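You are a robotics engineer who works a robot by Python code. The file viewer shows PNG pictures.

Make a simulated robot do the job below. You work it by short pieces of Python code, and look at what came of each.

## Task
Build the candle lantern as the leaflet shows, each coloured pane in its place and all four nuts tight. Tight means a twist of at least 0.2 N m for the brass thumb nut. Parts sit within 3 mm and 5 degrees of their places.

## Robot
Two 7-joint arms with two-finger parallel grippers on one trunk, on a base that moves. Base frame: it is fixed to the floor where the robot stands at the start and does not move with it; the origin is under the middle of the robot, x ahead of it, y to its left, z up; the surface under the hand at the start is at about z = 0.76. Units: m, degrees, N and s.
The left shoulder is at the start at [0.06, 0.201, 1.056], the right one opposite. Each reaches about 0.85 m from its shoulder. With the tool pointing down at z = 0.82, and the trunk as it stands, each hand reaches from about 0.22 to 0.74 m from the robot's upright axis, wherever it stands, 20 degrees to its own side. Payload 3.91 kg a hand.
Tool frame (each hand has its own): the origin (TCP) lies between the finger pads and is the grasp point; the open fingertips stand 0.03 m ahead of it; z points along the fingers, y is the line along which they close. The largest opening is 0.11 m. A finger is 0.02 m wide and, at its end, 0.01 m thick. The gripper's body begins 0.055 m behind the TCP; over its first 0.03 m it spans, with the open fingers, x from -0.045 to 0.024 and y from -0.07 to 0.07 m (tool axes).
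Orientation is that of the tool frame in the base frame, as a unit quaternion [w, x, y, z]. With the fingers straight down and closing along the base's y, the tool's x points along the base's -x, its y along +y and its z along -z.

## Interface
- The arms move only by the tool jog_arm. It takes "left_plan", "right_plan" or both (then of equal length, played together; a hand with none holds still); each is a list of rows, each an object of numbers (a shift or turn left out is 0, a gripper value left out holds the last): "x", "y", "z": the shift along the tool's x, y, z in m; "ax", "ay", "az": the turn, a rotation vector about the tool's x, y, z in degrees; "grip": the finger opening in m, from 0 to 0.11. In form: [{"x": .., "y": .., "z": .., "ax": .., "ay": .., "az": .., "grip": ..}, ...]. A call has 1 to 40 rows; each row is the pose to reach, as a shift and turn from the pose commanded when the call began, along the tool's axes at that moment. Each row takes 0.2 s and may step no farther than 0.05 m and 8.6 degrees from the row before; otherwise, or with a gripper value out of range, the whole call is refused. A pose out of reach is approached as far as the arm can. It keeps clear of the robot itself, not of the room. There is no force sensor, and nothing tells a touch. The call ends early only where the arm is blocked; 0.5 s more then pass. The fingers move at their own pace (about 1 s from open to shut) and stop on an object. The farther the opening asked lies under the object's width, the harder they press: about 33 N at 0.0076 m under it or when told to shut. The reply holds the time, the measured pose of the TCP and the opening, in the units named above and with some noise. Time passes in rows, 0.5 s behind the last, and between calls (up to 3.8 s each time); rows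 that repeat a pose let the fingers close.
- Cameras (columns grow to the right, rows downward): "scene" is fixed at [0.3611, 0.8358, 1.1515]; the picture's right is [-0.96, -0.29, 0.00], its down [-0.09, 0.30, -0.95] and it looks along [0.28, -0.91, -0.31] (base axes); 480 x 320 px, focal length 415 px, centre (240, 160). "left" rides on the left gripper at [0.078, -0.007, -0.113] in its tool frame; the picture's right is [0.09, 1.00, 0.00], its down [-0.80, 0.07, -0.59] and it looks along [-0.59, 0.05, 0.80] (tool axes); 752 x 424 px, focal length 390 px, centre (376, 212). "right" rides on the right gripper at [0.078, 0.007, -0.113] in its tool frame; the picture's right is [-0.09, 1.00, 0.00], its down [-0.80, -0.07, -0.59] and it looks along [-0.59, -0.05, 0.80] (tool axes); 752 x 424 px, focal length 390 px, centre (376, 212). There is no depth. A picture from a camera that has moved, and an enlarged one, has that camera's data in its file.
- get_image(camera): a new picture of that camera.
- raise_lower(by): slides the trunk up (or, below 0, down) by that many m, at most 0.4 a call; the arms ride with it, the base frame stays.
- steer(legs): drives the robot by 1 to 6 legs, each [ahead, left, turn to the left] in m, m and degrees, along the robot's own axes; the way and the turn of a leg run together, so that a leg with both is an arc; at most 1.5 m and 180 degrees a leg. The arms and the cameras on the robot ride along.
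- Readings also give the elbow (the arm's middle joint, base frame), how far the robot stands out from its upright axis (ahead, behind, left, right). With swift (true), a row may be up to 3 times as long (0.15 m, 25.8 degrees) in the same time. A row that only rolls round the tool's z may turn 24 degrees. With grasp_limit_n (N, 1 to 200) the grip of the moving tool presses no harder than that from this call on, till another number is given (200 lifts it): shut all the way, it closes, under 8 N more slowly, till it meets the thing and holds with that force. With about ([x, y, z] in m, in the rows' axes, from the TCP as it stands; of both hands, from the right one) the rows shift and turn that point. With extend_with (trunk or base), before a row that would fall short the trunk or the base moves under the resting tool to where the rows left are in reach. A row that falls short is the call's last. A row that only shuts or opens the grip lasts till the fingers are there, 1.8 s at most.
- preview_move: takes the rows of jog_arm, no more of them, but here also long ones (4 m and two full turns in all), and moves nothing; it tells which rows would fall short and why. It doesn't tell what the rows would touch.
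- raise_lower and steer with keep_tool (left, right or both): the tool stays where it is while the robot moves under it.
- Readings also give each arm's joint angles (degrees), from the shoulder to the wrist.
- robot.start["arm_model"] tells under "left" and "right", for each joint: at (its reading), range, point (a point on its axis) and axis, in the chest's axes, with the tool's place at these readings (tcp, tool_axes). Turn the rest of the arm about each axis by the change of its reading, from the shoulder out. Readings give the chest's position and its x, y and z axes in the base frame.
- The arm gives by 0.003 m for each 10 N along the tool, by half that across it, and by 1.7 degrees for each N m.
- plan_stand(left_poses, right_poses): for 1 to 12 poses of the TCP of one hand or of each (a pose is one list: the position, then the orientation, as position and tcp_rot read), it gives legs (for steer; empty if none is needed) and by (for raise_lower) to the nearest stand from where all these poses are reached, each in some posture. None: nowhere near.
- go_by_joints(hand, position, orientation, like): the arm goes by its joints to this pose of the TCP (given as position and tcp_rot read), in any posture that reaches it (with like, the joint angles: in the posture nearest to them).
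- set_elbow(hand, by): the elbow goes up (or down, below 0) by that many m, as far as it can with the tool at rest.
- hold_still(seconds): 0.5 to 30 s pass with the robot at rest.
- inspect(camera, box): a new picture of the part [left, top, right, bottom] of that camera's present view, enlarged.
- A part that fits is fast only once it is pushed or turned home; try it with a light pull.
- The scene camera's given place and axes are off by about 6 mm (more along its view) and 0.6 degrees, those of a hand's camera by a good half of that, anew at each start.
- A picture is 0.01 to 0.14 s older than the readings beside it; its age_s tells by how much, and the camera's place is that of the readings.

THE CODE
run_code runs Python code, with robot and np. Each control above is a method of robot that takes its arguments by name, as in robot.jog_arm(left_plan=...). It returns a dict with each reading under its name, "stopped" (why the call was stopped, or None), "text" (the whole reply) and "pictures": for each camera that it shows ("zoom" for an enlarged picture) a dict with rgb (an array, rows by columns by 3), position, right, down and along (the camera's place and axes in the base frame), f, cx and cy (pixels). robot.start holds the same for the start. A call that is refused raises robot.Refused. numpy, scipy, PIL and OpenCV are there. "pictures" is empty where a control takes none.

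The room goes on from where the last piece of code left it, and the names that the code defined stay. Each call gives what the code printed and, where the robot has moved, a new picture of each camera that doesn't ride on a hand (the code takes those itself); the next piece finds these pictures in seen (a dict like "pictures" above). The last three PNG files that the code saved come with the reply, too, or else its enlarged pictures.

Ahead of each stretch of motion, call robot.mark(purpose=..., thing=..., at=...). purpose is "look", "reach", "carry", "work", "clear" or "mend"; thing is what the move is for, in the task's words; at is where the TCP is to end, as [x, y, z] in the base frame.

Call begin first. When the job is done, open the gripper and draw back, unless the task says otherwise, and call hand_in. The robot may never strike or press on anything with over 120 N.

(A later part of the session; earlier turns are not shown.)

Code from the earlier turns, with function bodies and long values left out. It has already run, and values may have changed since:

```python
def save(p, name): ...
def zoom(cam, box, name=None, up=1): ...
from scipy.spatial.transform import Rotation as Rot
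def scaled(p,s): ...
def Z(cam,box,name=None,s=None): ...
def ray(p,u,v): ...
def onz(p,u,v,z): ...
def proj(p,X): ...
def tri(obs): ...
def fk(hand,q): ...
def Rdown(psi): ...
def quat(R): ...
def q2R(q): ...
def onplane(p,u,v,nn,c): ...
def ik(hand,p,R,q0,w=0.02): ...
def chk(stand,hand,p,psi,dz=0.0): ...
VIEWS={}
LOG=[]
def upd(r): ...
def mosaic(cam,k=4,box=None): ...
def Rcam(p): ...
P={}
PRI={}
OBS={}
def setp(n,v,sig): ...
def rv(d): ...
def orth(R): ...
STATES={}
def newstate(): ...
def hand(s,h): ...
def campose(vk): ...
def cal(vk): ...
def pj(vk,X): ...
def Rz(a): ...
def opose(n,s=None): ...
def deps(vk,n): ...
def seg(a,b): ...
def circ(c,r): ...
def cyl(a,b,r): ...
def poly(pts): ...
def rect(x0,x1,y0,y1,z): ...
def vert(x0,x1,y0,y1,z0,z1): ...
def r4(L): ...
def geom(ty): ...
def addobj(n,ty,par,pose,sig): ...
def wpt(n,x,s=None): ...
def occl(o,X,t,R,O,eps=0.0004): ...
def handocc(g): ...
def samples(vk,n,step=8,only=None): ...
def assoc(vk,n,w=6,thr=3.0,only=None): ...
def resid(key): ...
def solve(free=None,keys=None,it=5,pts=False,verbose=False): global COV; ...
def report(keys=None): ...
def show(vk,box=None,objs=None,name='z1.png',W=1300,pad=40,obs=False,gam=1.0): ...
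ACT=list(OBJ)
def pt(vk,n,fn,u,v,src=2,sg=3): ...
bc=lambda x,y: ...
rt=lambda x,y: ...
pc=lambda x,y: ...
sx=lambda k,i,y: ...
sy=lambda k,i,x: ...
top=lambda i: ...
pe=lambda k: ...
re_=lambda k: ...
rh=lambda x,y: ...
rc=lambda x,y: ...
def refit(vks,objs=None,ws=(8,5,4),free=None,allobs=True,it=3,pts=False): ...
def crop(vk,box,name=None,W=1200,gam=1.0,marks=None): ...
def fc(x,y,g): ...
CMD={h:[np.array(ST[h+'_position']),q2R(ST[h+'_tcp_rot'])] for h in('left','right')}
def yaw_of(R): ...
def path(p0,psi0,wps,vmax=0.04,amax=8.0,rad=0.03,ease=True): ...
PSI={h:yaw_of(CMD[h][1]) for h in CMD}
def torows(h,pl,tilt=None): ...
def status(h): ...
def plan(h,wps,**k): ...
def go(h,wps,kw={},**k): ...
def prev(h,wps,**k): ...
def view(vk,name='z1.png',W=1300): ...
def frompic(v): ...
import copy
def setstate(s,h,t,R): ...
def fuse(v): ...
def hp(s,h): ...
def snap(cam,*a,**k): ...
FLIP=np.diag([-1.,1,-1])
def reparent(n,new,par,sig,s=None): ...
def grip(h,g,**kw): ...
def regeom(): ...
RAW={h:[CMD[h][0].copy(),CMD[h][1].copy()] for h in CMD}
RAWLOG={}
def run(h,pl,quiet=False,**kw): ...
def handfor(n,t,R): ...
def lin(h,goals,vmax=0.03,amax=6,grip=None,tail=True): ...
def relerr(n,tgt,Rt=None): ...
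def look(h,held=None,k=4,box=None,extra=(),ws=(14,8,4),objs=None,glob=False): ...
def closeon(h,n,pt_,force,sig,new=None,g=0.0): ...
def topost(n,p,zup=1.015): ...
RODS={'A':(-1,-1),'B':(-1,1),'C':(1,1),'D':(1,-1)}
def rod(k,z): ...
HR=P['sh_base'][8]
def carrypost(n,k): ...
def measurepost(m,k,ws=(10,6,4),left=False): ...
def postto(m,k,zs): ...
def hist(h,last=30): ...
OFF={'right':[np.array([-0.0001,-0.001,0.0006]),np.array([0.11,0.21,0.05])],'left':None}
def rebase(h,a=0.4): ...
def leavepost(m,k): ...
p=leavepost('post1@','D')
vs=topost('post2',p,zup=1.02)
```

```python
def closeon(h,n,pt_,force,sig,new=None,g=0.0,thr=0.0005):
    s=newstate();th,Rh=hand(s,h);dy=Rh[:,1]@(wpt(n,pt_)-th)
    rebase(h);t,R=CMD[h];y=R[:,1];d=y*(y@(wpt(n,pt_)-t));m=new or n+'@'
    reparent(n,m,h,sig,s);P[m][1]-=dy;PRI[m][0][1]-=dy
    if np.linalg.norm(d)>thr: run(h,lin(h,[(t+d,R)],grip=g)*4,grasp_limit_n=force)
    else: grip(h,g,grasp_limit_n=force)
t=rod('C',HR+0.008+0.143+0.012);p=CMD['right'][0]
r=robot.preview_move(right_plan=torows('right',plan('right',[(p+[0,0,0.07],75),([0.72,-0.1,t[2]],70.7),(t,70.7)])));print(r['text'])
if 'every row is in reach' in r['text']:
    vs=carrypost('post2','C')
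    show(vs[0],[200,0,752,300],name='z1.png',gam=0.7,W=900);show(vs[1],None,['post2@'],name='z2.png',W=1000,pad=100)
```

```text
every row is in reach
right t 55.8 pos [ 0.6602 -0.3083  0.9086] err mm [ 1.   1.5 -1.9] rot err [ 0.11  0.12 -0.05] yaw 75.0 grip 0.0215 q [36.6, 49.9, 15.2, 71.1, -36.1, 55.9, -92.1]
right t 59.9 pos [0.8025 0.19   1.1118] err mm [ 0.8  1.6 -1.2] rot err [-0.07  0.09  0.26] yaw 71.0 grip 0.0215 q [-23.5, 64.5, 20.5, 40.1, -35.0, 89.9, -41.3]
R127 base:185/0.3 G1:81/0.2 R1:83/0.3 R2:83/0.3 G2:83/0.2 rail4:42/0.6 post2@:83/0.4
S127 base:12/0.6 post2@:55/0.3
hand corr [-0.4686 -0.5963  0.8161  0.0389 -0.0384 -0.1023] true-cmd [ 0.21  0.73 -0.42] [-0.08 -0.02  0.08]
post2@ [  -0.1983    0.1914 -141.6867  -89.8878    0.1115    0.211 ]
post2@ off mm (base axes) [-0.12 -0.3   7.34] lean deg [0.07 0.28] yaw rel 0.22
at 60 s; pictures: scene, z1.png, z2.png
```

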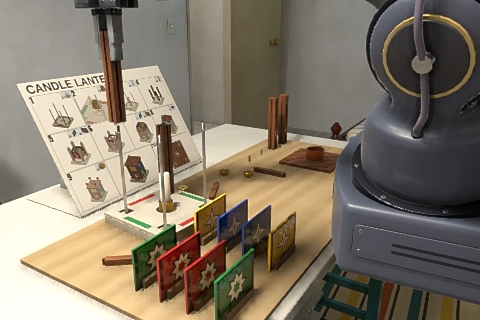

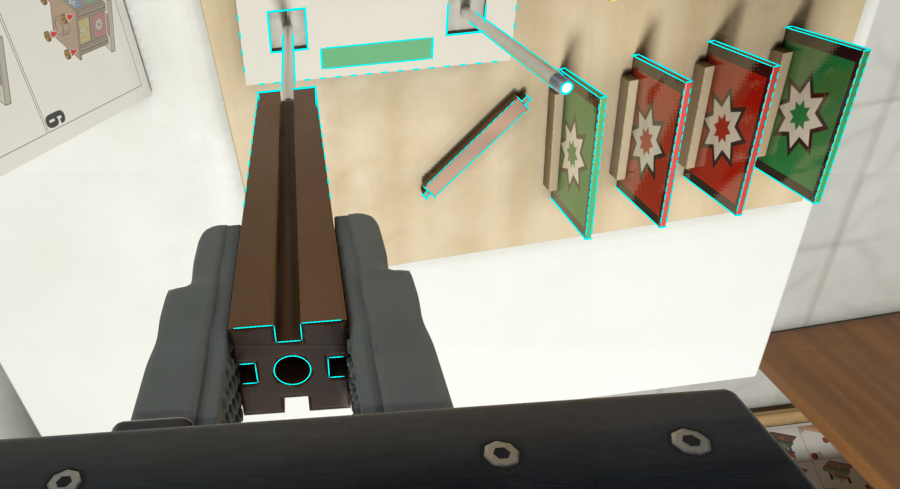

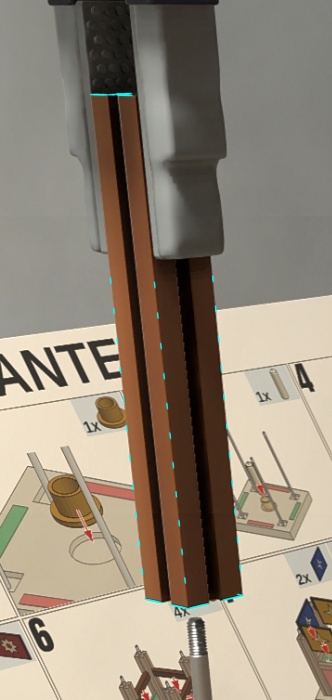

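```python
postto('post2@','C',[(HR+0.003,0.0025),(HR-0.005,0.003)])
vs=measurepost('post2@','C');hist('right',3)
show(vs[1],None,['post2@'],name='z2.png',W=800,pad=100)
```

```text
right t 61.9 pos [0.8025 0.1905 1.1   ] err mm [ 0.7  1.7 -0.3] rot err [-0.26  0.11  0.39] yaw 71.0 grip 0.0215 q [-23.0, 64.8, 20.3, 41.6, -35.0, 88.1, -40.9]
R128 base:185/0.3 G1:79/0.2 R1:83/0.3 R2:82/0.4 G2:74/0.2 rail4:42/0.6 post2@:81/0.3
S128 base:6/0.4 post2@:55/0.2
hand corr [-0.1763 -0.385   0.1065 -0.0312  0.0375 -0.0827] true-cmd [ 0.68  0.76 -0.48] [-0.26  0.15  0.27]
post2@ [  -0.1872    0.1665 -141.6887  -89.9083    0.1024    0.2091]
post2@ off mm (base axes) [ 0.28  0.23 -5.49] lean deg [0.04 0.29] yaw rel 0.25
27 [0.802 0.189 1.113] true-raw [ 0.5 -0.9  0. ] [0.03 0.15 0.15] read-raw [ 1.  -0.  -0.8] [0.2161, 0.2246, 1.14] [0.0022, 0.0004]
28 [0.802 0.19  1.1  ] true-raw [ 0.8 -0.2 -0.1] [-0.18  0.34  0.36] read-raw [0.8 0.8 0.1] [0.2161, 0.2247, 1.1399] [0.0021, 0.0005]
at 62 s; pictures: scene, z2.png
```

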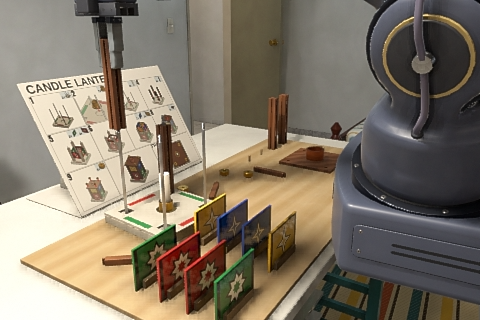

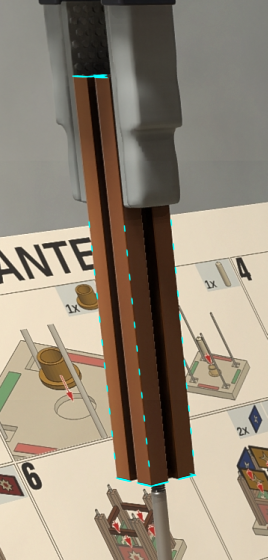

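```python
def slidepost(m,k):
    postto(m,k,[(HR-0.02,0.01),(0.02,0.022),(0.003,0.009),(-0.0057,0.0045)])
    vs=look('right',m,ws=(14,8,4));d=relerr(m,rod(k,0));return vs,d
vs,d=slidepost('post2@','C');show(vs[0],[200,0,752,300],name='z1.png',gam=0.7,W=800)
if d[2]<-4 and abs(P['post2@'][2]+0.1417)<0.001:
    p=leavepost('post2@','C');vs=topost('post3',p,zup=1.02);show(vs[0],[200,0,560,300],name='z2.png',gam=0.7,W=700)
```

```text
right t 65.2 pos [0.8027 0.1881 0.9263] err mm [ 0.9 -0.7 -0.6] rot err [ 0.29 -0.08  0.12] yaw 70.8 grip 0.0215 q [-16.8, 75.1, 18.0, 52.7, -39.0, 66.9, -36.7]
R129 base:194/0.1 Y2:25/0.5 R2:22/0.2 G2:51/0.2 rail4:52/0.3 candleF:7/0.5 post2@:53/0.6
hand corr [-0.6225  0.6612  0.3473 -0.0925  0.0098 -0.0667] true-cmd [-0.12 -0.47  0.85] [ 0.26 -0.14  0.  ]
post2@ [  -0.1827    0.1632 -141.7061  -89.8764    0.1026    0.2112]
post2@ off mm (base axes) [ 0.17  0.23 -4.86] lean deg [-0.05 -0.29] yaw rel 0.03
right t 70.8 pos [ 0.6431 -0.3759  0.9103] err mm [ 1.5  1.4 -0.7] rot err [ 0.14 -0.18 -0.08] yaw 75.3 grip 0.0366 q [43.5, 52.7, 18.6, 61.1, -36.3, 60.9, -101.4]
R131 post3:101/0.6 post4:27/0.8 roof:216/0.3
hand corr [-0.0086 -1.2622  0.359  -0.041   0.0061 -0.0248] true-cmd [ 1.32 -0.49 -0.37] [ 0.15 -0.12 -0.18]
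post in hand frame [ 0.1313  1.4082 -2.6271] yaw diff 0.18340450827724908
at 71 s; pictures: scene, z1.png, z2.png
```

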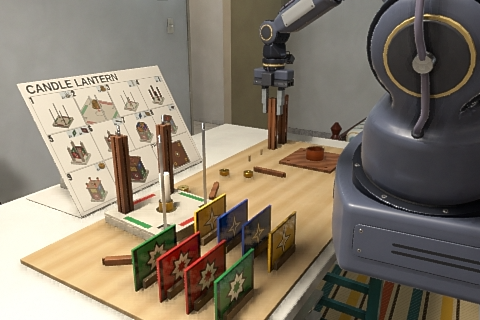

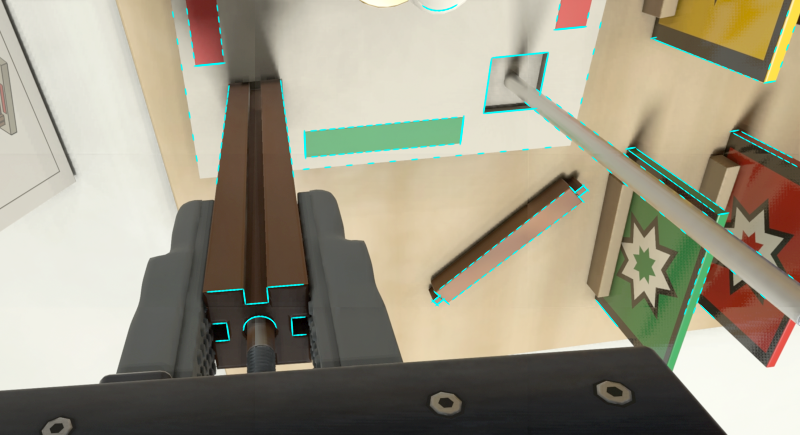

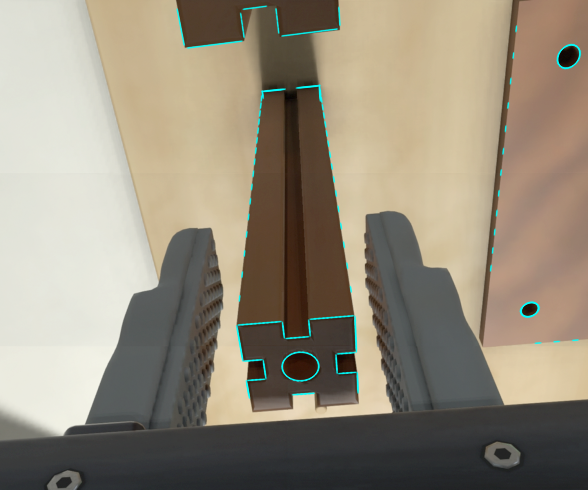

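```python
t=rod('B',HR+0.008+0.143+0.012);p=CMD['right'][0]
r=robot.preview_move(right_plan=torows('right',plan('right',[(p+[0,0,0.07],75),([0.66,-0.2,t[2]],70.7),(t,70.7),(t-[0,0,0.2],70.7)])));print(r['text'])
if 'every row is in reach' in r['text']:
    vs=carrypost('post3','B')
    show(vs[0],[200,0,752,300],name='z1.png',gam=0.7,W=900);show(vs[1],None,['post3@'],name='z2.png',W=800,pad=100)
```

```text
every row is in reach
right t 71.6 pos [ 0.6431 -0.3764  0.9098] err mm [ 1.7  1.  -0.7] rot err [ 0.14  0.29 -0.09] yaw 75.1 grip 0.0219 q [43.4, 53.0, 18.6, 60.8, -36.3, 61.2, -101.4]
right t 76.8 pos [0.6969 0.2261 1.1114] err mm [-1.2  0.9 -2.8] rot err [0.09 0.07 0.21] yaw 70.8 grip 0.0219 q [-22.9, 51.1, 27.3, 70.9, -35.9, 79.5, -23.9]
R133 base:142/0.2 Y2:14/0.1 G1:82/0.5 R1:83/0.3 R2:83/0.2 G2:81/0.6 rail4:17/0.8 postC:82/0.7 post3@:81/0.5
S133 base:12/0.9 postD:11/0.1 post3@:60/0.2
hand corr [-0.4944 -0.356   1.2449  0.017  -0.0099 -0.0075] true-cmd [-1.34  0.35 -1.29] [0.15 0.04 0.23]
post3@ [  -0.8768    0.2884 -141.2733  -89.8833    0.1549    0.2207]
post3@ off mm (base axes) [-1.88 -0.82  8.07] lean deg [0.24 0.1 ] yaw rel 0.17
at 77 s; pictures: scene, z1.png, z2.png
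```

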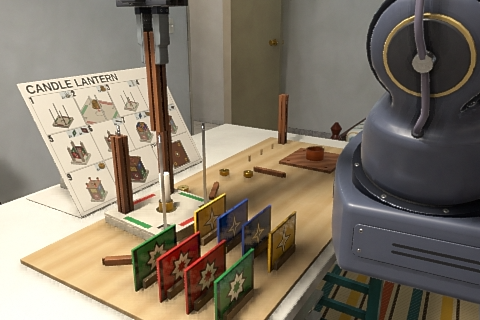

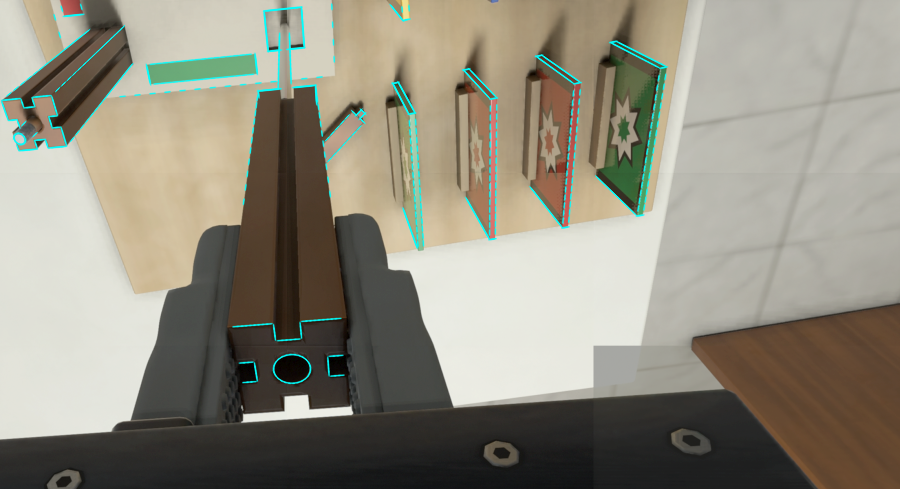

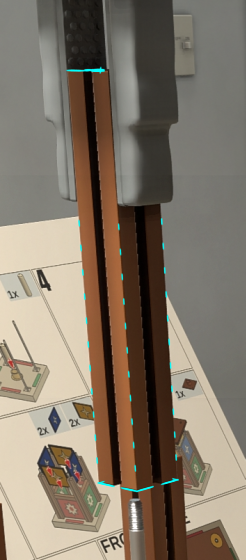

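```python
postto('post3@','B',[(HR+0.0025,0.002)])
vs=look('right','post3@',ws=(10,6,4));d=relerr('post3@',rod('B',HR));hist('right',2)
if np.hypot(*d[:2])<0.7:
    rebase('right',1);p,R=CMD['right'];dd=rod('B',HR-0.005)-opose('post3@',newstate())[0]
    run('right',lin('right',[(p+dd,R,0.003)]));vs=measurepost('post3@','B');show(vs[1],None,['post3@'],name='z2.png',W=800,pad=100)
```

```text
right t 77.9 pos [0.6988 0.2257 1.1068] err mm [ 0.7  0.  -0.6] rot err [-0.06  0.29  0.14] yaw 70.8 grip 0.0219 q [-22.9, 51.7, 27.0, 71.0, -36.1, 78.8, -23.9]
R134 base:139/0.2 Y2:13/0.2 G1:83/0.6 R1:83/0.4 R2:83/0.2 G2:78/0.6 rail4:17/0.9 postC:83/0.6 post3@:84/0.4
hand corr [-0.748   0.3584 -0.3125  0.0714 -0.0284  0.0004] true-cmd [ 0.15  0.7  -0.64] [0.   0.24 0.16]
post3@ [  -0.8769    0.3015 -141.3225  -89.8343    0.1586    0.2328]
post3@ off mm (base axes) [-0.67  0.52  1.81] lean deg [0.23 0.09] yaw rel 0.21
33 [0.697 0.226 1.113] true-raw [-0.1 -1.3  0.5] [0.27 0.22 0.26] read-raw [ 0.1 -0.8 -1. ] [0.2163, 0.2248, 1.1409] [0.0019, 0.0005]
34 [0.698 0.226 1.107] true-raw [ 0.  -0.4 -0.1] [0.18 0.46 0.29] read-raw [ 0.6 -1.1 -0. ] [0.2163, 0.2248, 1.1409] [0.0019, 0.0005]
at 78 s; pictures: scene, 522_zoom.png, 523_zoom.png, 524_zoom.png
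```

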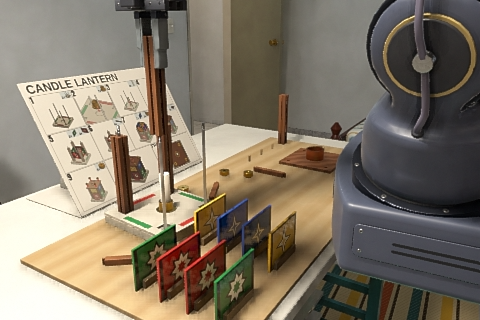

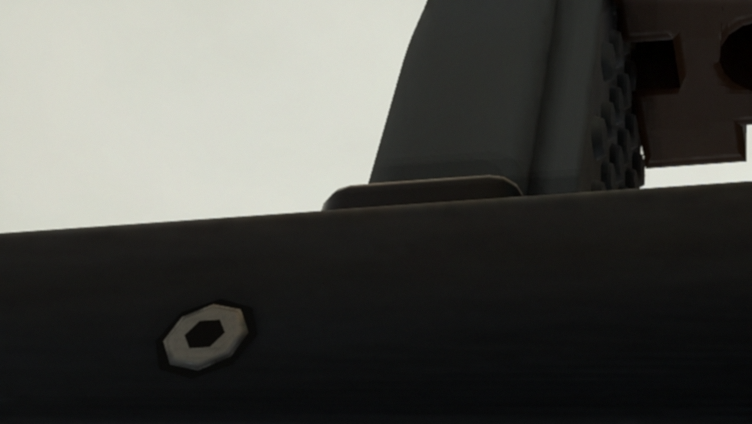

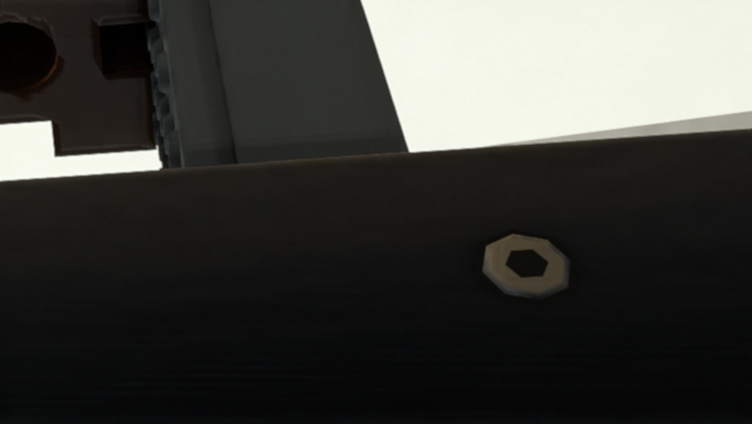

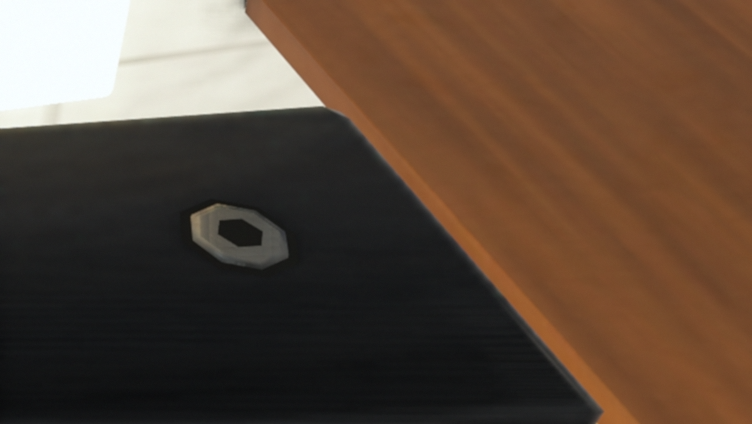

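```python
def nudge(h,m,goals):
    """pure shifts of held m so that its origin goes through the world points"""
    rebase(h,1);p,R=CMD[h];o=opose(m,newstate())[0]
    run(h,lin(h,[(p+g-o,R,v) for g,v in goals]))
nudge('right','post3@',[(rod('B',HR+0.0008),0.002),(rod('B',HR-0.005),0.003)])
vs=measurepost('post3@','B');show(vs[1],None,['post3@'],name='z2.png',W=800,pad=100)
```

```text
right t 79.1 pos [0.6993 0.2263 1.0998] err mm [ 0.5  0.6 -0.1] rot err [-0.07  0.04 -0.01] yaw 70.8 grip 0.0219 q [-22.6, 52.1, 26.8, 71.4, -36.3, 77.9, -23.9]
R135 base:139/0.2 Y2:16/0.2 G1:83/0.6 R1:83/0.4 R2:83/0.2 G2:76/0.7 rail4:18/0.8 postC:82/0.6 post3@:82/0.4
S135 base:4/0.4 postD:16/0.1 post3@:60/0.3
hand corr [-0.2918 -0.1986  0.0799  0.0277  0.004  -0.0164] true-cmd [ 0.45 -0.23  0.35] [-0.02 -0.    0.  ]
post3@ [  -0.8749    0.3023 -141.3428  -89.8227    0.1587    0.2374]
post3@ off mm (base axes) [ 0.52 -0.1  -4.67] lean deg [0.22 0.11] yaw rel 0.22
at 79 s; pictures: scene, z2.png
```

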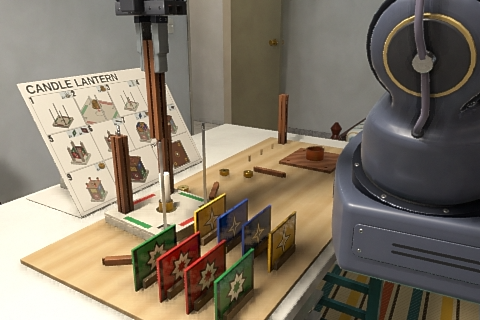

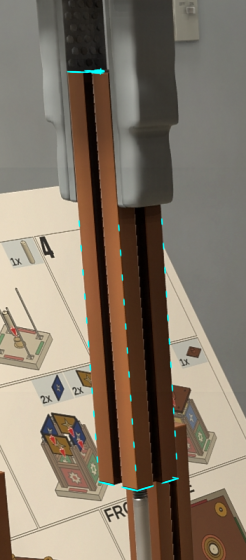

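```python
z0=P['post3@'][2]
vs,d=slidepost('post3@','B');show(vs[0],[200,0,752,300],name='z1.png',gam=0.7,W=800)
if d[2]<-4 and abs(P['post3@'][2]-z0)<0.001:
    p=leavepost('post3@','B');vs=topost('post4',p,zup=1.02);show(vs[0],[200,0,560,300],name='z2.png',gam=0.7,W=700)
```

```text
right t 82.2 pos [0.6984 0.2265 0.9279] err mm [0.3 0.9 1.4] rot err [ 0.09 -0.15  0.14] yaw 70.7 grip 0.0219 q [-19.4, 65.8, 20.1, 79.7, -44.4, 56.0, -18.2]
R136 base:109/0.2 Y1:2/0.4 B1:23/0.3 B2:26/0.3 Y2:30/0.2 G1:43/0.8 R1:66/0.4 R2:63/0.3 G2:54/0.6 rail4:10/1.1 cupF:21/1.5 candleF:35/1.5 postC:82/0.8 post3@:57/0.4
hand corr [-0.0649 -0.2543 -0.2354  0.1144 -0.0045  0.0453] true-cmd [ 0.17 -0.39  0.79] [ 0.18 -0.09  0.16]
post3@ [  -0.8689    0.3012 -141.3608  -89.7982    0.159     0.2401]
post3@ off mm (base axes) [ 0.37  0.18 -4.92] lean deg [-0.03 -0.19] yaw rel 0.18
right t 88.1 pos [ 0.6254 -0.4449  0.9089] err mm [ 0.8  0.5 -2.1] rot err [ 0.21 -0.27 -0.14] yaw 76.4 grip 0.0367 q [48.0, 58.0, 20.6, 46.5, -35.7, 67.4, -112.9]
R138 post4:96/0.4 roof:130/0.2
hand corr [-0.0948 -1.4415  0.6325  0.0141 -0.0233  0.0333] true-cmd [ 0.59 -0.49 -0.53] [ 0.19 -0.3  -0.09]
post in hand frame [ 0.3294  0.7045 -2.4721] yaw diff 0.09006414460201029
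at 88 s; pictures: scene, z1.png, z2.png
```

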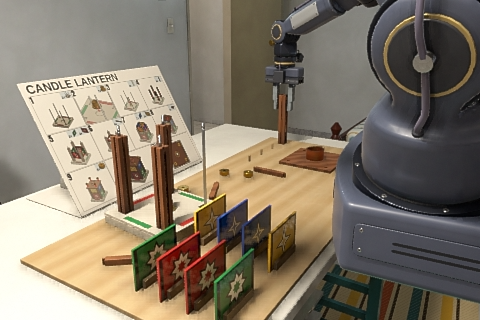

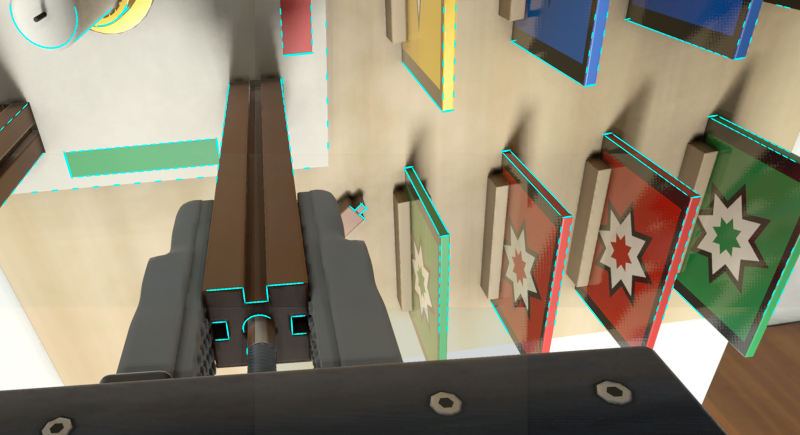

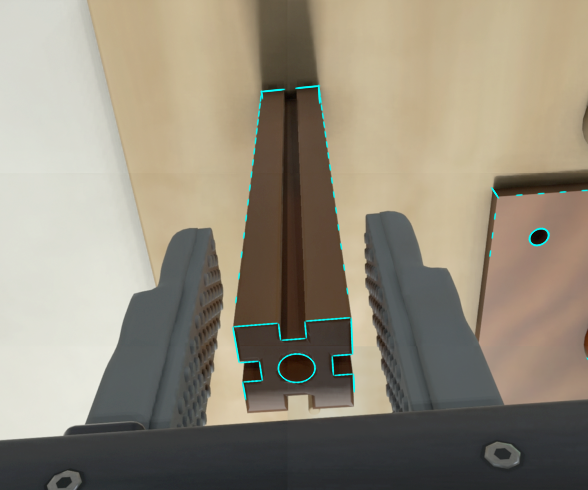

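```python
t=rod('A',HR+0.008+0.143+0.012);p=CMD['right'][0]
r=robot.preview_move(right_plan=torows('right',plan('right',[(p+[0,0,0.07],75),([0.635,-0.275,t[2]],70.7),(t,70.7),(t-[0,0,0.2],70.7)])));print(r['text'])
if 'every row is in reach' in r['text']:
    vs=carrypost('post4','A')
    show(vs[0],[100,0,752,300],name='z1.png',gam=0.7,W=900);show(vs[1],None,['post4@'],name='z2.png',W=800,pad=100)
```

```text
every row is in reach
right t 88.9 pos [ 0.6254 -0.4451  0.9089] err mm [ 1.1  0.7 -2.6] rot err [ 0.24 -0.02 -0.04] yaw 76.4 grip 0.0216 q [47.9, 58.2, 20.6, 46.2, -35.6, 67.7, -112.9]
right t 93.9 pos [0.6639 0.1187 1.1112] err mm [ 2.2 -2.5 -2.9] rot err [-0.23  0.12  0.37] yaw 71.0 grip 0.0216 q [-7.6, 38.4, 32.0, 88.2, -36.9, 75.0, -29.0]
R140 base:207/0.3 Y1:55/0.4 B1:82/0.3 B2:83/0.4 Y2:83/0.6 G1:83/0.3 R1:83/0.2 R2:60/0.3 G2:11/0.6 cupF:44/0.8 candleF:48/1.1 postD:83/1.6 postC:52/0.4 post4@:80/0.4
S140 base:11/1.3 post4@:60/0.5
hand corr [ 0.2336  0.5505  0.1774  0.045  -0.017  -0.0105] true-cmd [ 1.5  -1.93 -2.87] [-0.13  0.06  0.35]
post4@ [  -0.4037    0.2647 -142.1165  -90.2838    0.1543    0.114 ]
post4@ off mm (base axes) [ 1.75 -2.42  5.48] lean deg [0.17 0.25] yaw rel -0.02
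at 94 s; pictures: scene, z1.png, z2.png
```

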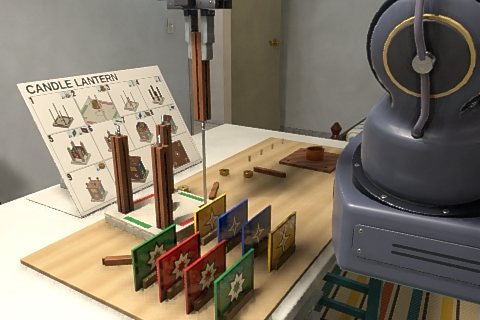

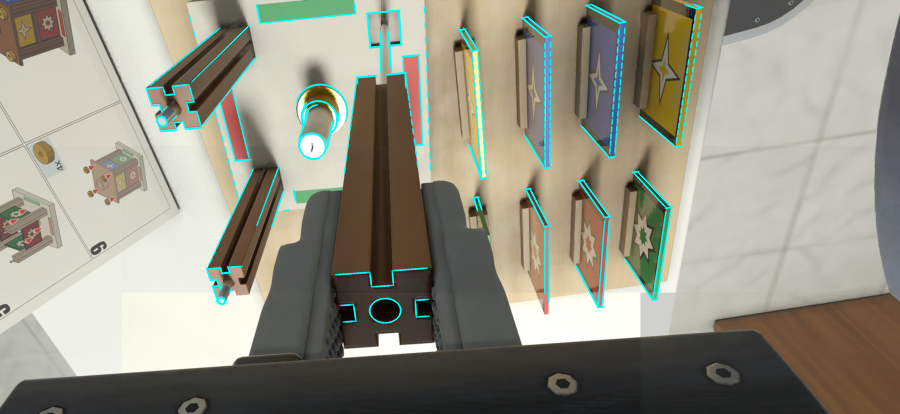

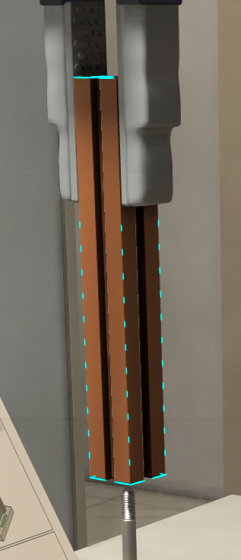

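```python
rebase('right',0.15)
run('right',lin('right',[(*handfor('post4@',rod('A',HR+0.0028),Rz(P['base'][3])),0.0012)]))
vs=look('right','post4@',ws=(10,6,4));d=relerr('post4@',rod('A',HR));hist('right',2)
if np.hypot(*d[:2])<1.0 and d[2]>1.2:
    nudge('right','post4@',[(rod('A',HR+0.0008),0.002),(rod('A',HR-0.005),0.003)]);vs=measurepost('post4@','A');show(vs[1],None,['post4@'],name='z2.png',W=800,pad=100)
else: show(vs[0],[300,0,460,120],name='z1.png',gam=0.7,W=600)
```

```text
right t 95.1 pos [0.6617 0.1201 1.1082] err mm [-0.1 -1.5 -0.3] rot err [-0.2  -0.2  -0.01] yaw 71.0 grip 0.0214 q [-7.6, 38.2, 31.9, 89.0, -37.2, 74.0, -28.6]
R141 base:210/0.3 Y1:51/0.5 B1:79/0.3 B2:83/0.3 Y2:83/0.6 G1:83/0.3 R1:83/0.2 R2:61/0.4 G2:11/0.6 cupF:44/0.9 candleF:48/1.3 postD:83/1.5 postC:57/0.4 post4@:82/0.4
hand corr [-0.1759 -0.3484 -0.0039  0.0983  0.0184 -0.0402] true-cmd [ 0.12 -1.5  -0.14] [-0.1  -0.18 -0.03]
post4@ [  -0.3991    0.2961 -142.1858  -90.1953    0.1677    0.1302]
post4@ off mm (base axes) [ 1.09 -1.45  2.59] lean deg [-0.19  0.05] yaw rel 0.06
40 [0.663 0.119 1.111] true-raw [ 1.9 -3.6 -1.2] [0.07 0.19 0.41] read-raw [ 2.6 -4.1 -1.2] [0.2156, 0.2236, 1.1399] [0.0018, 0.0001]
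41 [0.662 0.12  1.108] true-raw [ 0.3 -2.9  0.2] [0.01 0.02 0.07] read-raw [ 0.1 -2.9  0. ] [0.2155, 0.2237, 1.1399] [0.0017, 0.0001]
at 95 s; pictures: scene, z1.png
```

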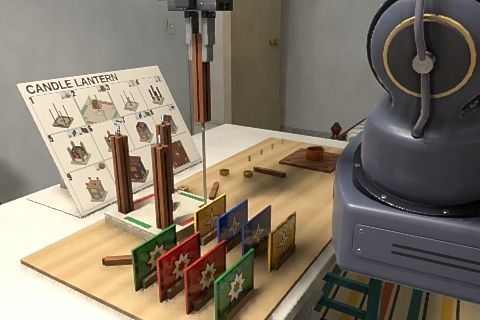

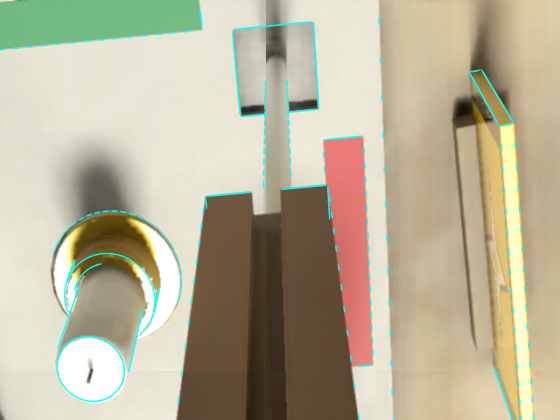

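```python
nudge('right','post4@',[(rod('A',HR+0.002),0.001)])
vs=look('right','post4@',ws=(10,6,4));d=relerr('post4@',rod('A',HR));hist('right',2)
if np.hypot(*d[:2])<1.0 and d[2]>0.5:
    nudge('right','post4@',[(rod('A',HR+0.0005),0.002),(rod('A',HR-0.005),0.003)]);vs=measurepost('post4@','A');show(vs[1],None,['post4@'],name='z2.png',W=800,pad=100)
else: show(vs[0],[300,0,460,120],name='z1.png',gam=0.7,W=600)
```

```text
right t 96.0 pos [0.6622 0.124  1.1082] err mm [0.8 2.1 0.4] rot err [-0.11 -0.02  0.03] yaw 71.0 grip 0.0214 q [-7.9, 38.5, 31.8, 89.0, -37.3, 73.9, -28.2]
R142 base:212/0.3 Y1:49/0.5 B1:71/0.3 B2:83/0.3 Y2:83/0.6 G1:83/0.4 R1:83/0.2 R2:61/0.3 G2:13/0.6 cupF:44/0.9 candleF:48/1.2 postD:83/1.5 postC:62/0.4 post4@:83/0.4
hand corr [ 0.253  -0.679  -0.549   0.0575 -0.0135  0.0097] true-cmd [ 0.37  0.99 -0.62] [-0.   -0.02 -0.  ]
post4@ [  -0.392     0.2996 -142.2404  -90.1768    0.1677    0.1415]
post4@ off mm (base axes) [0.07 1.08 1.33] lean deg [-0.21  0.05] yaw rel 0.07
41 [0.662 0.12  1.108] true-raw [ 0.3 -2.9  0.2] [0.01 0.02 0.07] read-raw [ 0.1 -2.9  0. ] [0.2155, 0.2237, 1.1399] [0.0017, 0.0001]
42 [0.662 0.123 1.107] true-raw [ 0.7 -1.9 -0.4] [0.   0.   0.07] read-raw [ 1.1 -0.7  0.6] [0.2155, 0.2237, 1.1399] [0.0017, 0.0002]
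at 96 s; pictures: scene, z1.png
```

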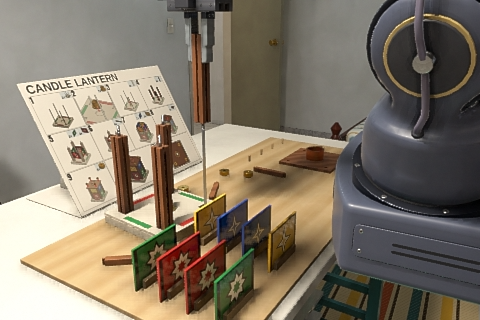

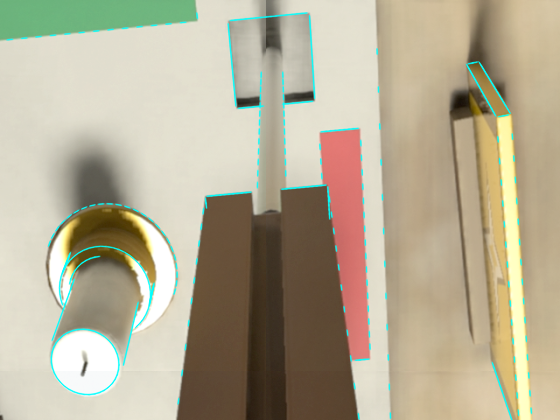

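```python
nudge('right','post4@',[(rod('A',HR+0.001)+[0,-0.0004,0],0.001),(rod('A',HR-0.004)+[0,-0.0005,0],0.002)]);vs=measurepost('post4@','A');hist('right',2);show(vs[1],None,['post4@'],name='z2.png',W=800,pad=100)
```

```text
right t 97.4 pos [0.66   0.1224 1.1029] err mm [-1.3  1.   1.1] rot err [-0.1  -0.    0.03] yaw 71.0 grip 0.0214 q [-7.6, 38.5, 31.6, 89.8, -37.4, 73.1, -28.2]
R143 base:211/0.3 Y1:53/0.5 B1:79/0.4 B2:83/0.3 Y2:83/0.6 G1:83/0.3 R1:83/0.2 R2:60/0.4 G2:9/0.4 cupF:44/0.9 candleF:48/1.1 postD:83/1.6 postC:62/0.5 post4@:81/0.4
S143 base:4/0.1 post4@:60/0.3
hand corr [ 0.0218 -0.4152 -0.1596  0.1054 -0.0138 -0.088 ] true-cmd [-0.68 -0.05  0.95] [-0.    0.   -0.01]
post4@ [  -0.4095    0.2919 -142.1682  -90.1836    0.1625    0.1294]
post4@ off mm (base axes) [-0.46 -0.77 -2.97] lean deg [-0.21  0.05] yaw rel 0.06
42 [0.662 0.123 1.107] true-raw [ 0.7 -1.9 -0.4] [0.   0.   0.07] read-raw [ 1.1 -0.7  0.6] [0.2155, 0.2237, 1.1399] [0.0017, 0.0002]
43 [0.661 0.121 1.103] true-raw [ 0.  -1.9  0.5] [-0.    0.01  0.06] read-raw [-0.6 -0.8  0.6] [0.2155, 0.2237, 1.1399] [0.0017, 0.0001]
at 97 s; pictures: scene, z2.png
```

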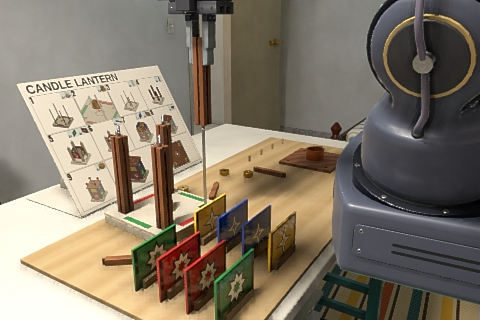

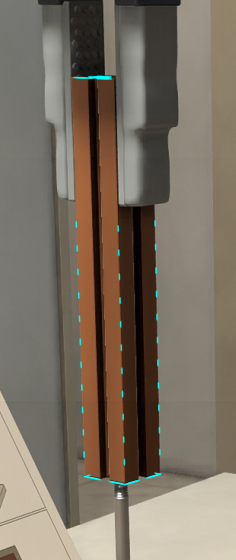

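```python
z0=P['post4@'][2]
vs,d=slidepost('post4@','A');show(vs[0],[0,0,752,300],name='z1.png',gam=0.7,W=1000);hist('right',1)
# leaflet plane, for clearance
Lc=cal('L1');print([onz(Lc,u*2,v*2,0.765) for u,v in[(535,392),(0,320)]])
Sc=cal('S0');print([tri([(Sc,u*2,v*2),(Lc,a*2,b*2)]) for u,v,a,b in[(532,463,91,385),(245,653,535,392)]])
```

```text
right t 100.5 pos [0.6618 0.123  0.9284] err mm [0.  1.4 1.1] rot err [-0.19 -0.03  0.09] yaw 71.0 grip 0.0214 q [-5.9, 55.3, 22.2, 97.0, -51.1, 50.7, -19.3]
R144 base:146/0.3 Y1:59/1.1 B1:86/0.7 B2:84/0.6 Y2:58/0.6 G1:6/0.4 R1:7/0.7 R2:5/1.2 nutD:5/2.3 cupF:31/1.8 postD:87/1.4 postC:10/1.0 post4@:46/0.3
hand corr [ 0.0853  0.338  -0.0522 -0.0784 -0.0303 -0.0029] true-cmd [0.27 0.72 0.71] [-0.26 -0.06  0.04]
post4@ [  -0.4038    0.29   -142.1857  -90.1724    0.1608    0.1329]
post4@ off mm (base axes) [ 0.38  0.22 -5.01] lean deg [-0.15  0.23] yaw rel 0.05
44 [0.662 0.122 0.928] true-raw [-0.2 -0.5  1.3] [-0.19  0.07  0.1 ] read-raw [-0.4  0.2  1.6] [0.2156, 0.2237, 1.1402] [0.0018, 0.0002]
[array([0.9049, 0.1926, 0.765 ]), array([ 0.8065, -0.2154,  0.765 ])]
[(array([ 0.8488, -0.1384,  0.8032]), [0.2, 0.2]), (array([0.9076, 0.1917, 0.7619]), [0.7, 0.7])]
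at 101 s; pictures: scene, z1.png
```

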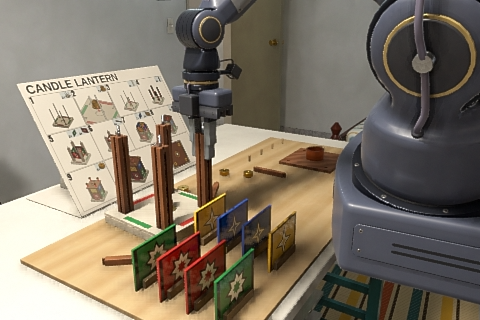

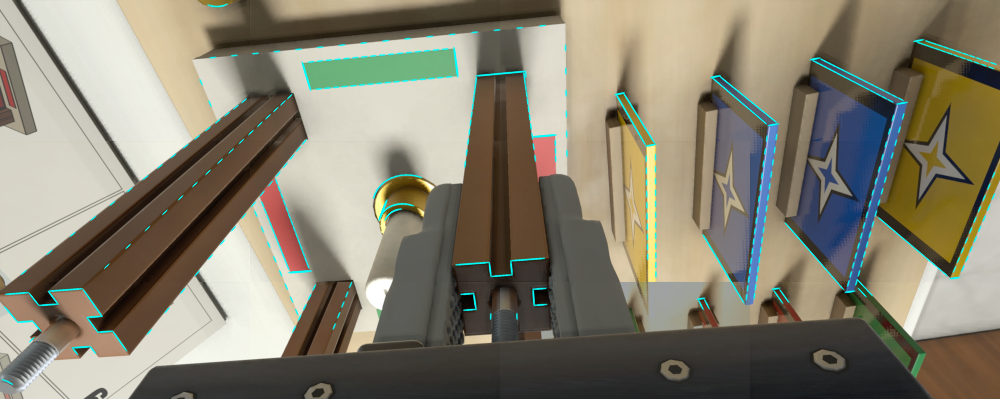

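```python
def run2(pl,pr,**kw):
    n=max(len(pl),len(pr));pl=pl+[pl[-1]]*(n-len(pl));pr=pr+[pr[-1]]*(n-len(pr));assert n<=40,n
    rows={'left':torows('left',pl),'right':torows('right',pr)}
    r=upd(robot.jog_arm(left_plan=rows['left'],right_plan=rows['right'],**kw))
    for h,e in(('left',pl[-1]),('right',pr[-1])):
        w=rows[h][-1];RAW[h]=[RAW[h][0]+RAW[h][1]@[w['x'],w['y'],w['z']],RAW[h][1]@rv([w['ax'],w['ay'],w['az']])]
        CMD[h]=[np.array(e[0],float),(e[3] if len(e)>3 else np.eye(3))@Rdown(e[1])];PSI[h]=e[1]
    RAWLOG[len(LOG)]=copy.deepcopy(RAW)
    if r.get('stopped') or 'short' in r['text']: print(r['text'])
    status('left');status('right');return r
def panegrip(n,dz=0):
    ps=P[n][3]-180;t=wpt(n,[0,0,P['sh_pane'][2]])+Rz(ps)@[-0.008,0,0.012+dz];return t,ps
# left: express the commanded pose in true coordinates
t,R=hand(3,'left');print(t-CMD['left'][0],Rot.from_matrix(R@CMD['left'][1].T).as_rotvec(degrees=True))
CMD['left']=[t,R];RAW['left']=[t.copy(),R.copy()];PSI['left']=yaw_of(R)
g,ps=panegrip('R2');print(g,ps)
pl=plan('left',[(g+[0,0.005,0.13],ps,0.024),(g+[0,0,0.035],ps)],vmax=0.035)
print(robot.preview_move(left_plan=torows('left',pl))['text'])
r1=opose('rail1')[0];p=CMD['right'][0]
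pr=plan('right',[([*p[:2],1.03],PSI['right']),([r1[0],r1[1],0.98],P['rail1'][3]),([r1[0],r1[1],0.90],P['rail1'][3])],rad=0.03)
print(len(pl),len(pr),robot.preview_move(right_plan=torows('right',pr))['text'])
```

```text
[-0.0008  0.0008  0.0007] [-0.0558  0.0691  0.0493]
[0.611  0.3559 0.8496] -104.03987417533521
every row is in reach
16 16 every row is in reach
at 101 s; pictures: scene
```

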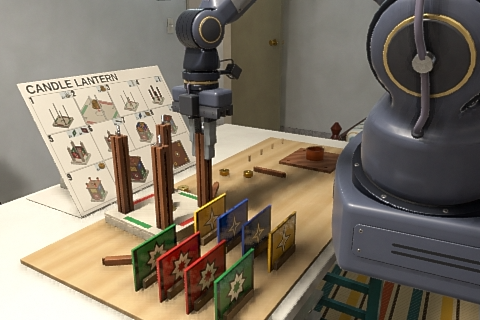

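```python
p=leavepost('post4@','A')
robot.mark(purpose='reach',thing='red pane',at=list(g))
def settle(pl,n=3):
    # slow the last stretch: split the last step in a decaying series
    a,b=pl[-2],pl[-1];out=pl[:-1]
    for k in range(1,n+1):
        u=1-0.4**k if k<n else 1.0;out.append((a[0]+(b[0]-a[0])*u,a[1]+(b[1]-a[1])*u,*b[2:]))
    return out
run2(settle(pl),pr)
vs=look('left',ws=(20,12,6,4))
a=snap('right');refit([a],['rail1','nutB','roof','nutA'],ws=(16,8,4),free=[hp(newstate(),'right')],allobs=False)
POSTS=['postA','postB','postC','postD']
b=snap('scene',6,objs=POSTS);refit([b],['base']+POSTS,ws=(5,4),free=POSTS)
refit(vs+[a],ws=(5,4),pts=True)
for n in ['left','right','base','R2','rail1']+POSTS: print(n,P[n])
hist('left');show(vs[0],[0,0,752,300],name='z1.png');show(a,[0,0,752,300],name='z2.png',W=900)
```

```text
left t 106.0 pos [0.6112 0.3573 0.8844] err mm [ 0.2  1.4 -0.2] rot err [ 0.    0.   -0.02] yaw -104.1 grip 0.0242 q [-3.1, 42.3, -6.0, 122.4, -48.2, 21.8, -50.4]
right t 106.0 pos [ 0.5988 -0.1571  0.8986] err mm [ 1.4 -0.2 -1.4] rot err [-0.14 -0.21 -0.01] yaw -14.9 grip 0.0365 q [18.0, 39.5, 0.6, 105.4, -36.6, 34.0, 18.7]
L146 base:61/0.6 Y1:12/0.7 B2:9/0.4 G1:86/0.5 R1:58/0.5 R2:87/0.6 G2:53/0.4 rail4:54/0.4 postC:1/1.5 postB:3/2.1
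hand corr [ 0.4728  1.0822  0.0651  0.0117 -0.0189 -0.1116] true-cmd [0.84 2.61 0.25] [ 0.   -0.02 -0.14]
left [ 0.001  -0.0019  0.0017 -0.0615 -0.1766  0.0738]
right [-0.0008 -0.0012 -0.0003 -0.1152  0.024   0.2484]
base [  0.7319   0.1552   0.0229 -19.2481   0.       0.    ]
R2 [ 0.609   0.348   0.     75.9333 -0.0611 -0.0267]
rail1 [  0.5974  -0.1567   0.     -14.9233   0.       0.    ]
postA [-0.0547 -0.0547 -0.005  -0.0065 -0.076  -0.0078]
postB [-0.0547  0.0552 -0.005   0.0074 -0.0208  0.022 ]
postC [ 0.0551  0.055  -0.0049  0.0854 -0.0306  0.0186]
postD [ 0.0556 -0.0551 -0.005  -1.2242  0.0856 -0.1002]
46 [0.612 0.358 0.885] true-raw [0.7 2.3 0. ] [-0.04 -0.   -0.08] read-raw [ 0.2  1.4 -0.2] [0.2176, 0.223, 1.14] [0.002, -0.0006]
at 106 s; pictures: scene, z1.png, z2.png
```

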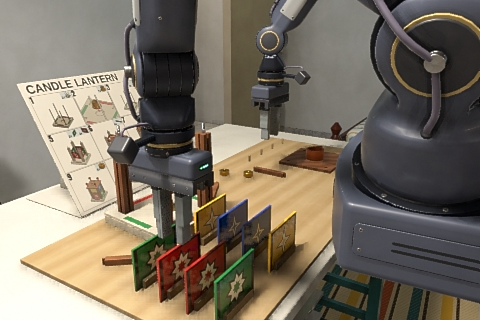

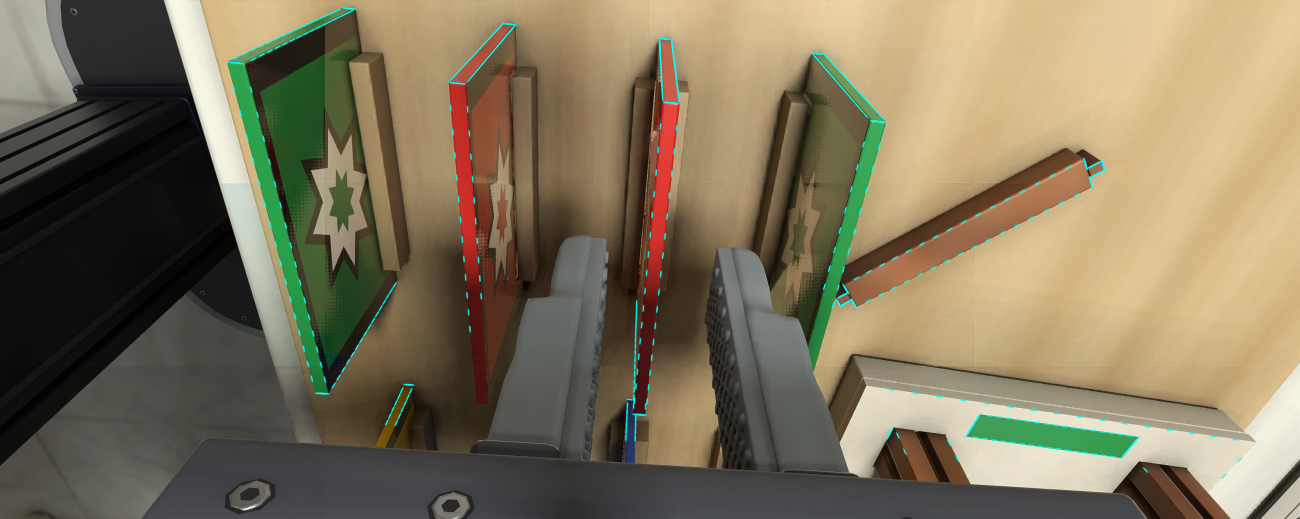

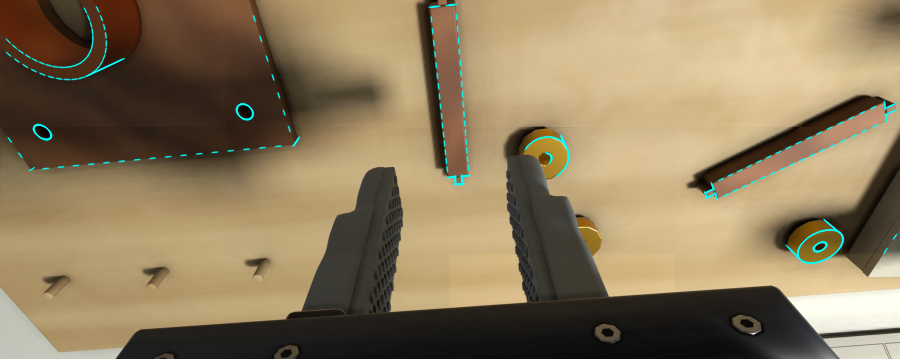

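```python
def handocc(g):
    O=[('b',(0,0,-0.080),(0.026,0.066,0.026)),('b',(-0.035,0,-0.082),(0.011,0.019,0.022)),('c',(0,0,-0.22),(0.047,0.112))]
    for k in(-1,1): O+=[('b',(0,k*(g/2+0.006),0.015),(0.0112,0.0066,0.0162)),('b',(0,k*(g/2+0.009),-0.024),(0.012,0.0098,0.032))]
    return O
for k in list(OBS):
    if k[0]==b: del OBS[k]
g,ps=panegrip('R2');OFF['left']=[np.array([0.0003,0.0012,0.0]),np.array([0,0,-0.05])]
rebase('left',0.6)
run('left',lin('left',[(g,Rdown(ps))],0.012,grip=0.016))
vs=look('left',ws=(12,6,4));s=newstate();print('pane in hand',(hand(s,'left')[1]@FLIP).T@(wpt('R2',[0,0,0.06])-hand(s,'left')[0])*1000,P['R2'][3]-180-yaw_of(hand(s,'left')[1]));hist('left')
show(vs[0],[200,0,560,300],name='z1.png',W=900)
```

```text
left t 107.2 pos [0.6107 0.3541 0.8483] err mm [-0.2 -1.8 -1.2] rot err [0.02 0.16 0.01] yaw -104.1 grip 0.0161 q [-5.8, 49.6, -10.9, 120.9, -51.6, 15.1, -45.8]
L147 base:8/0.9 G1:75/0.5 R1:69/0.4 R2:75/0.7 G2:61/0.5 rail4:46/0.3
hand corr [ 0.5641  0.0303 -0.2284 -0.0754 -0.0522 -0.0275] true-cmd [-0.14 -1.24 -0.95] [-0.03  0.04 -0.06]
pane in hand [  6.761   -0.1407 -20.687 ] 0.05546409676568942
46 [0.612 0.358 0.885] true-raw [0.7 2.3 0. ] [-0.04 -0.   -0.08] read-raw [ 0.2  1.4 -0.2] [0.2176, 0.223, 1.14] [0.002, -0.0006]
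47 [0.611 0.355 0.849] true-raw [ 0.4  0.6 -0.9] [-0.06  0.04 -0.13] read-raw [ 0.3  0.1 -1.2] [0.2176, 0.2229, 1.14] [0.002, -0.0007]
at 107 s; pictures: scene, z1.png
```

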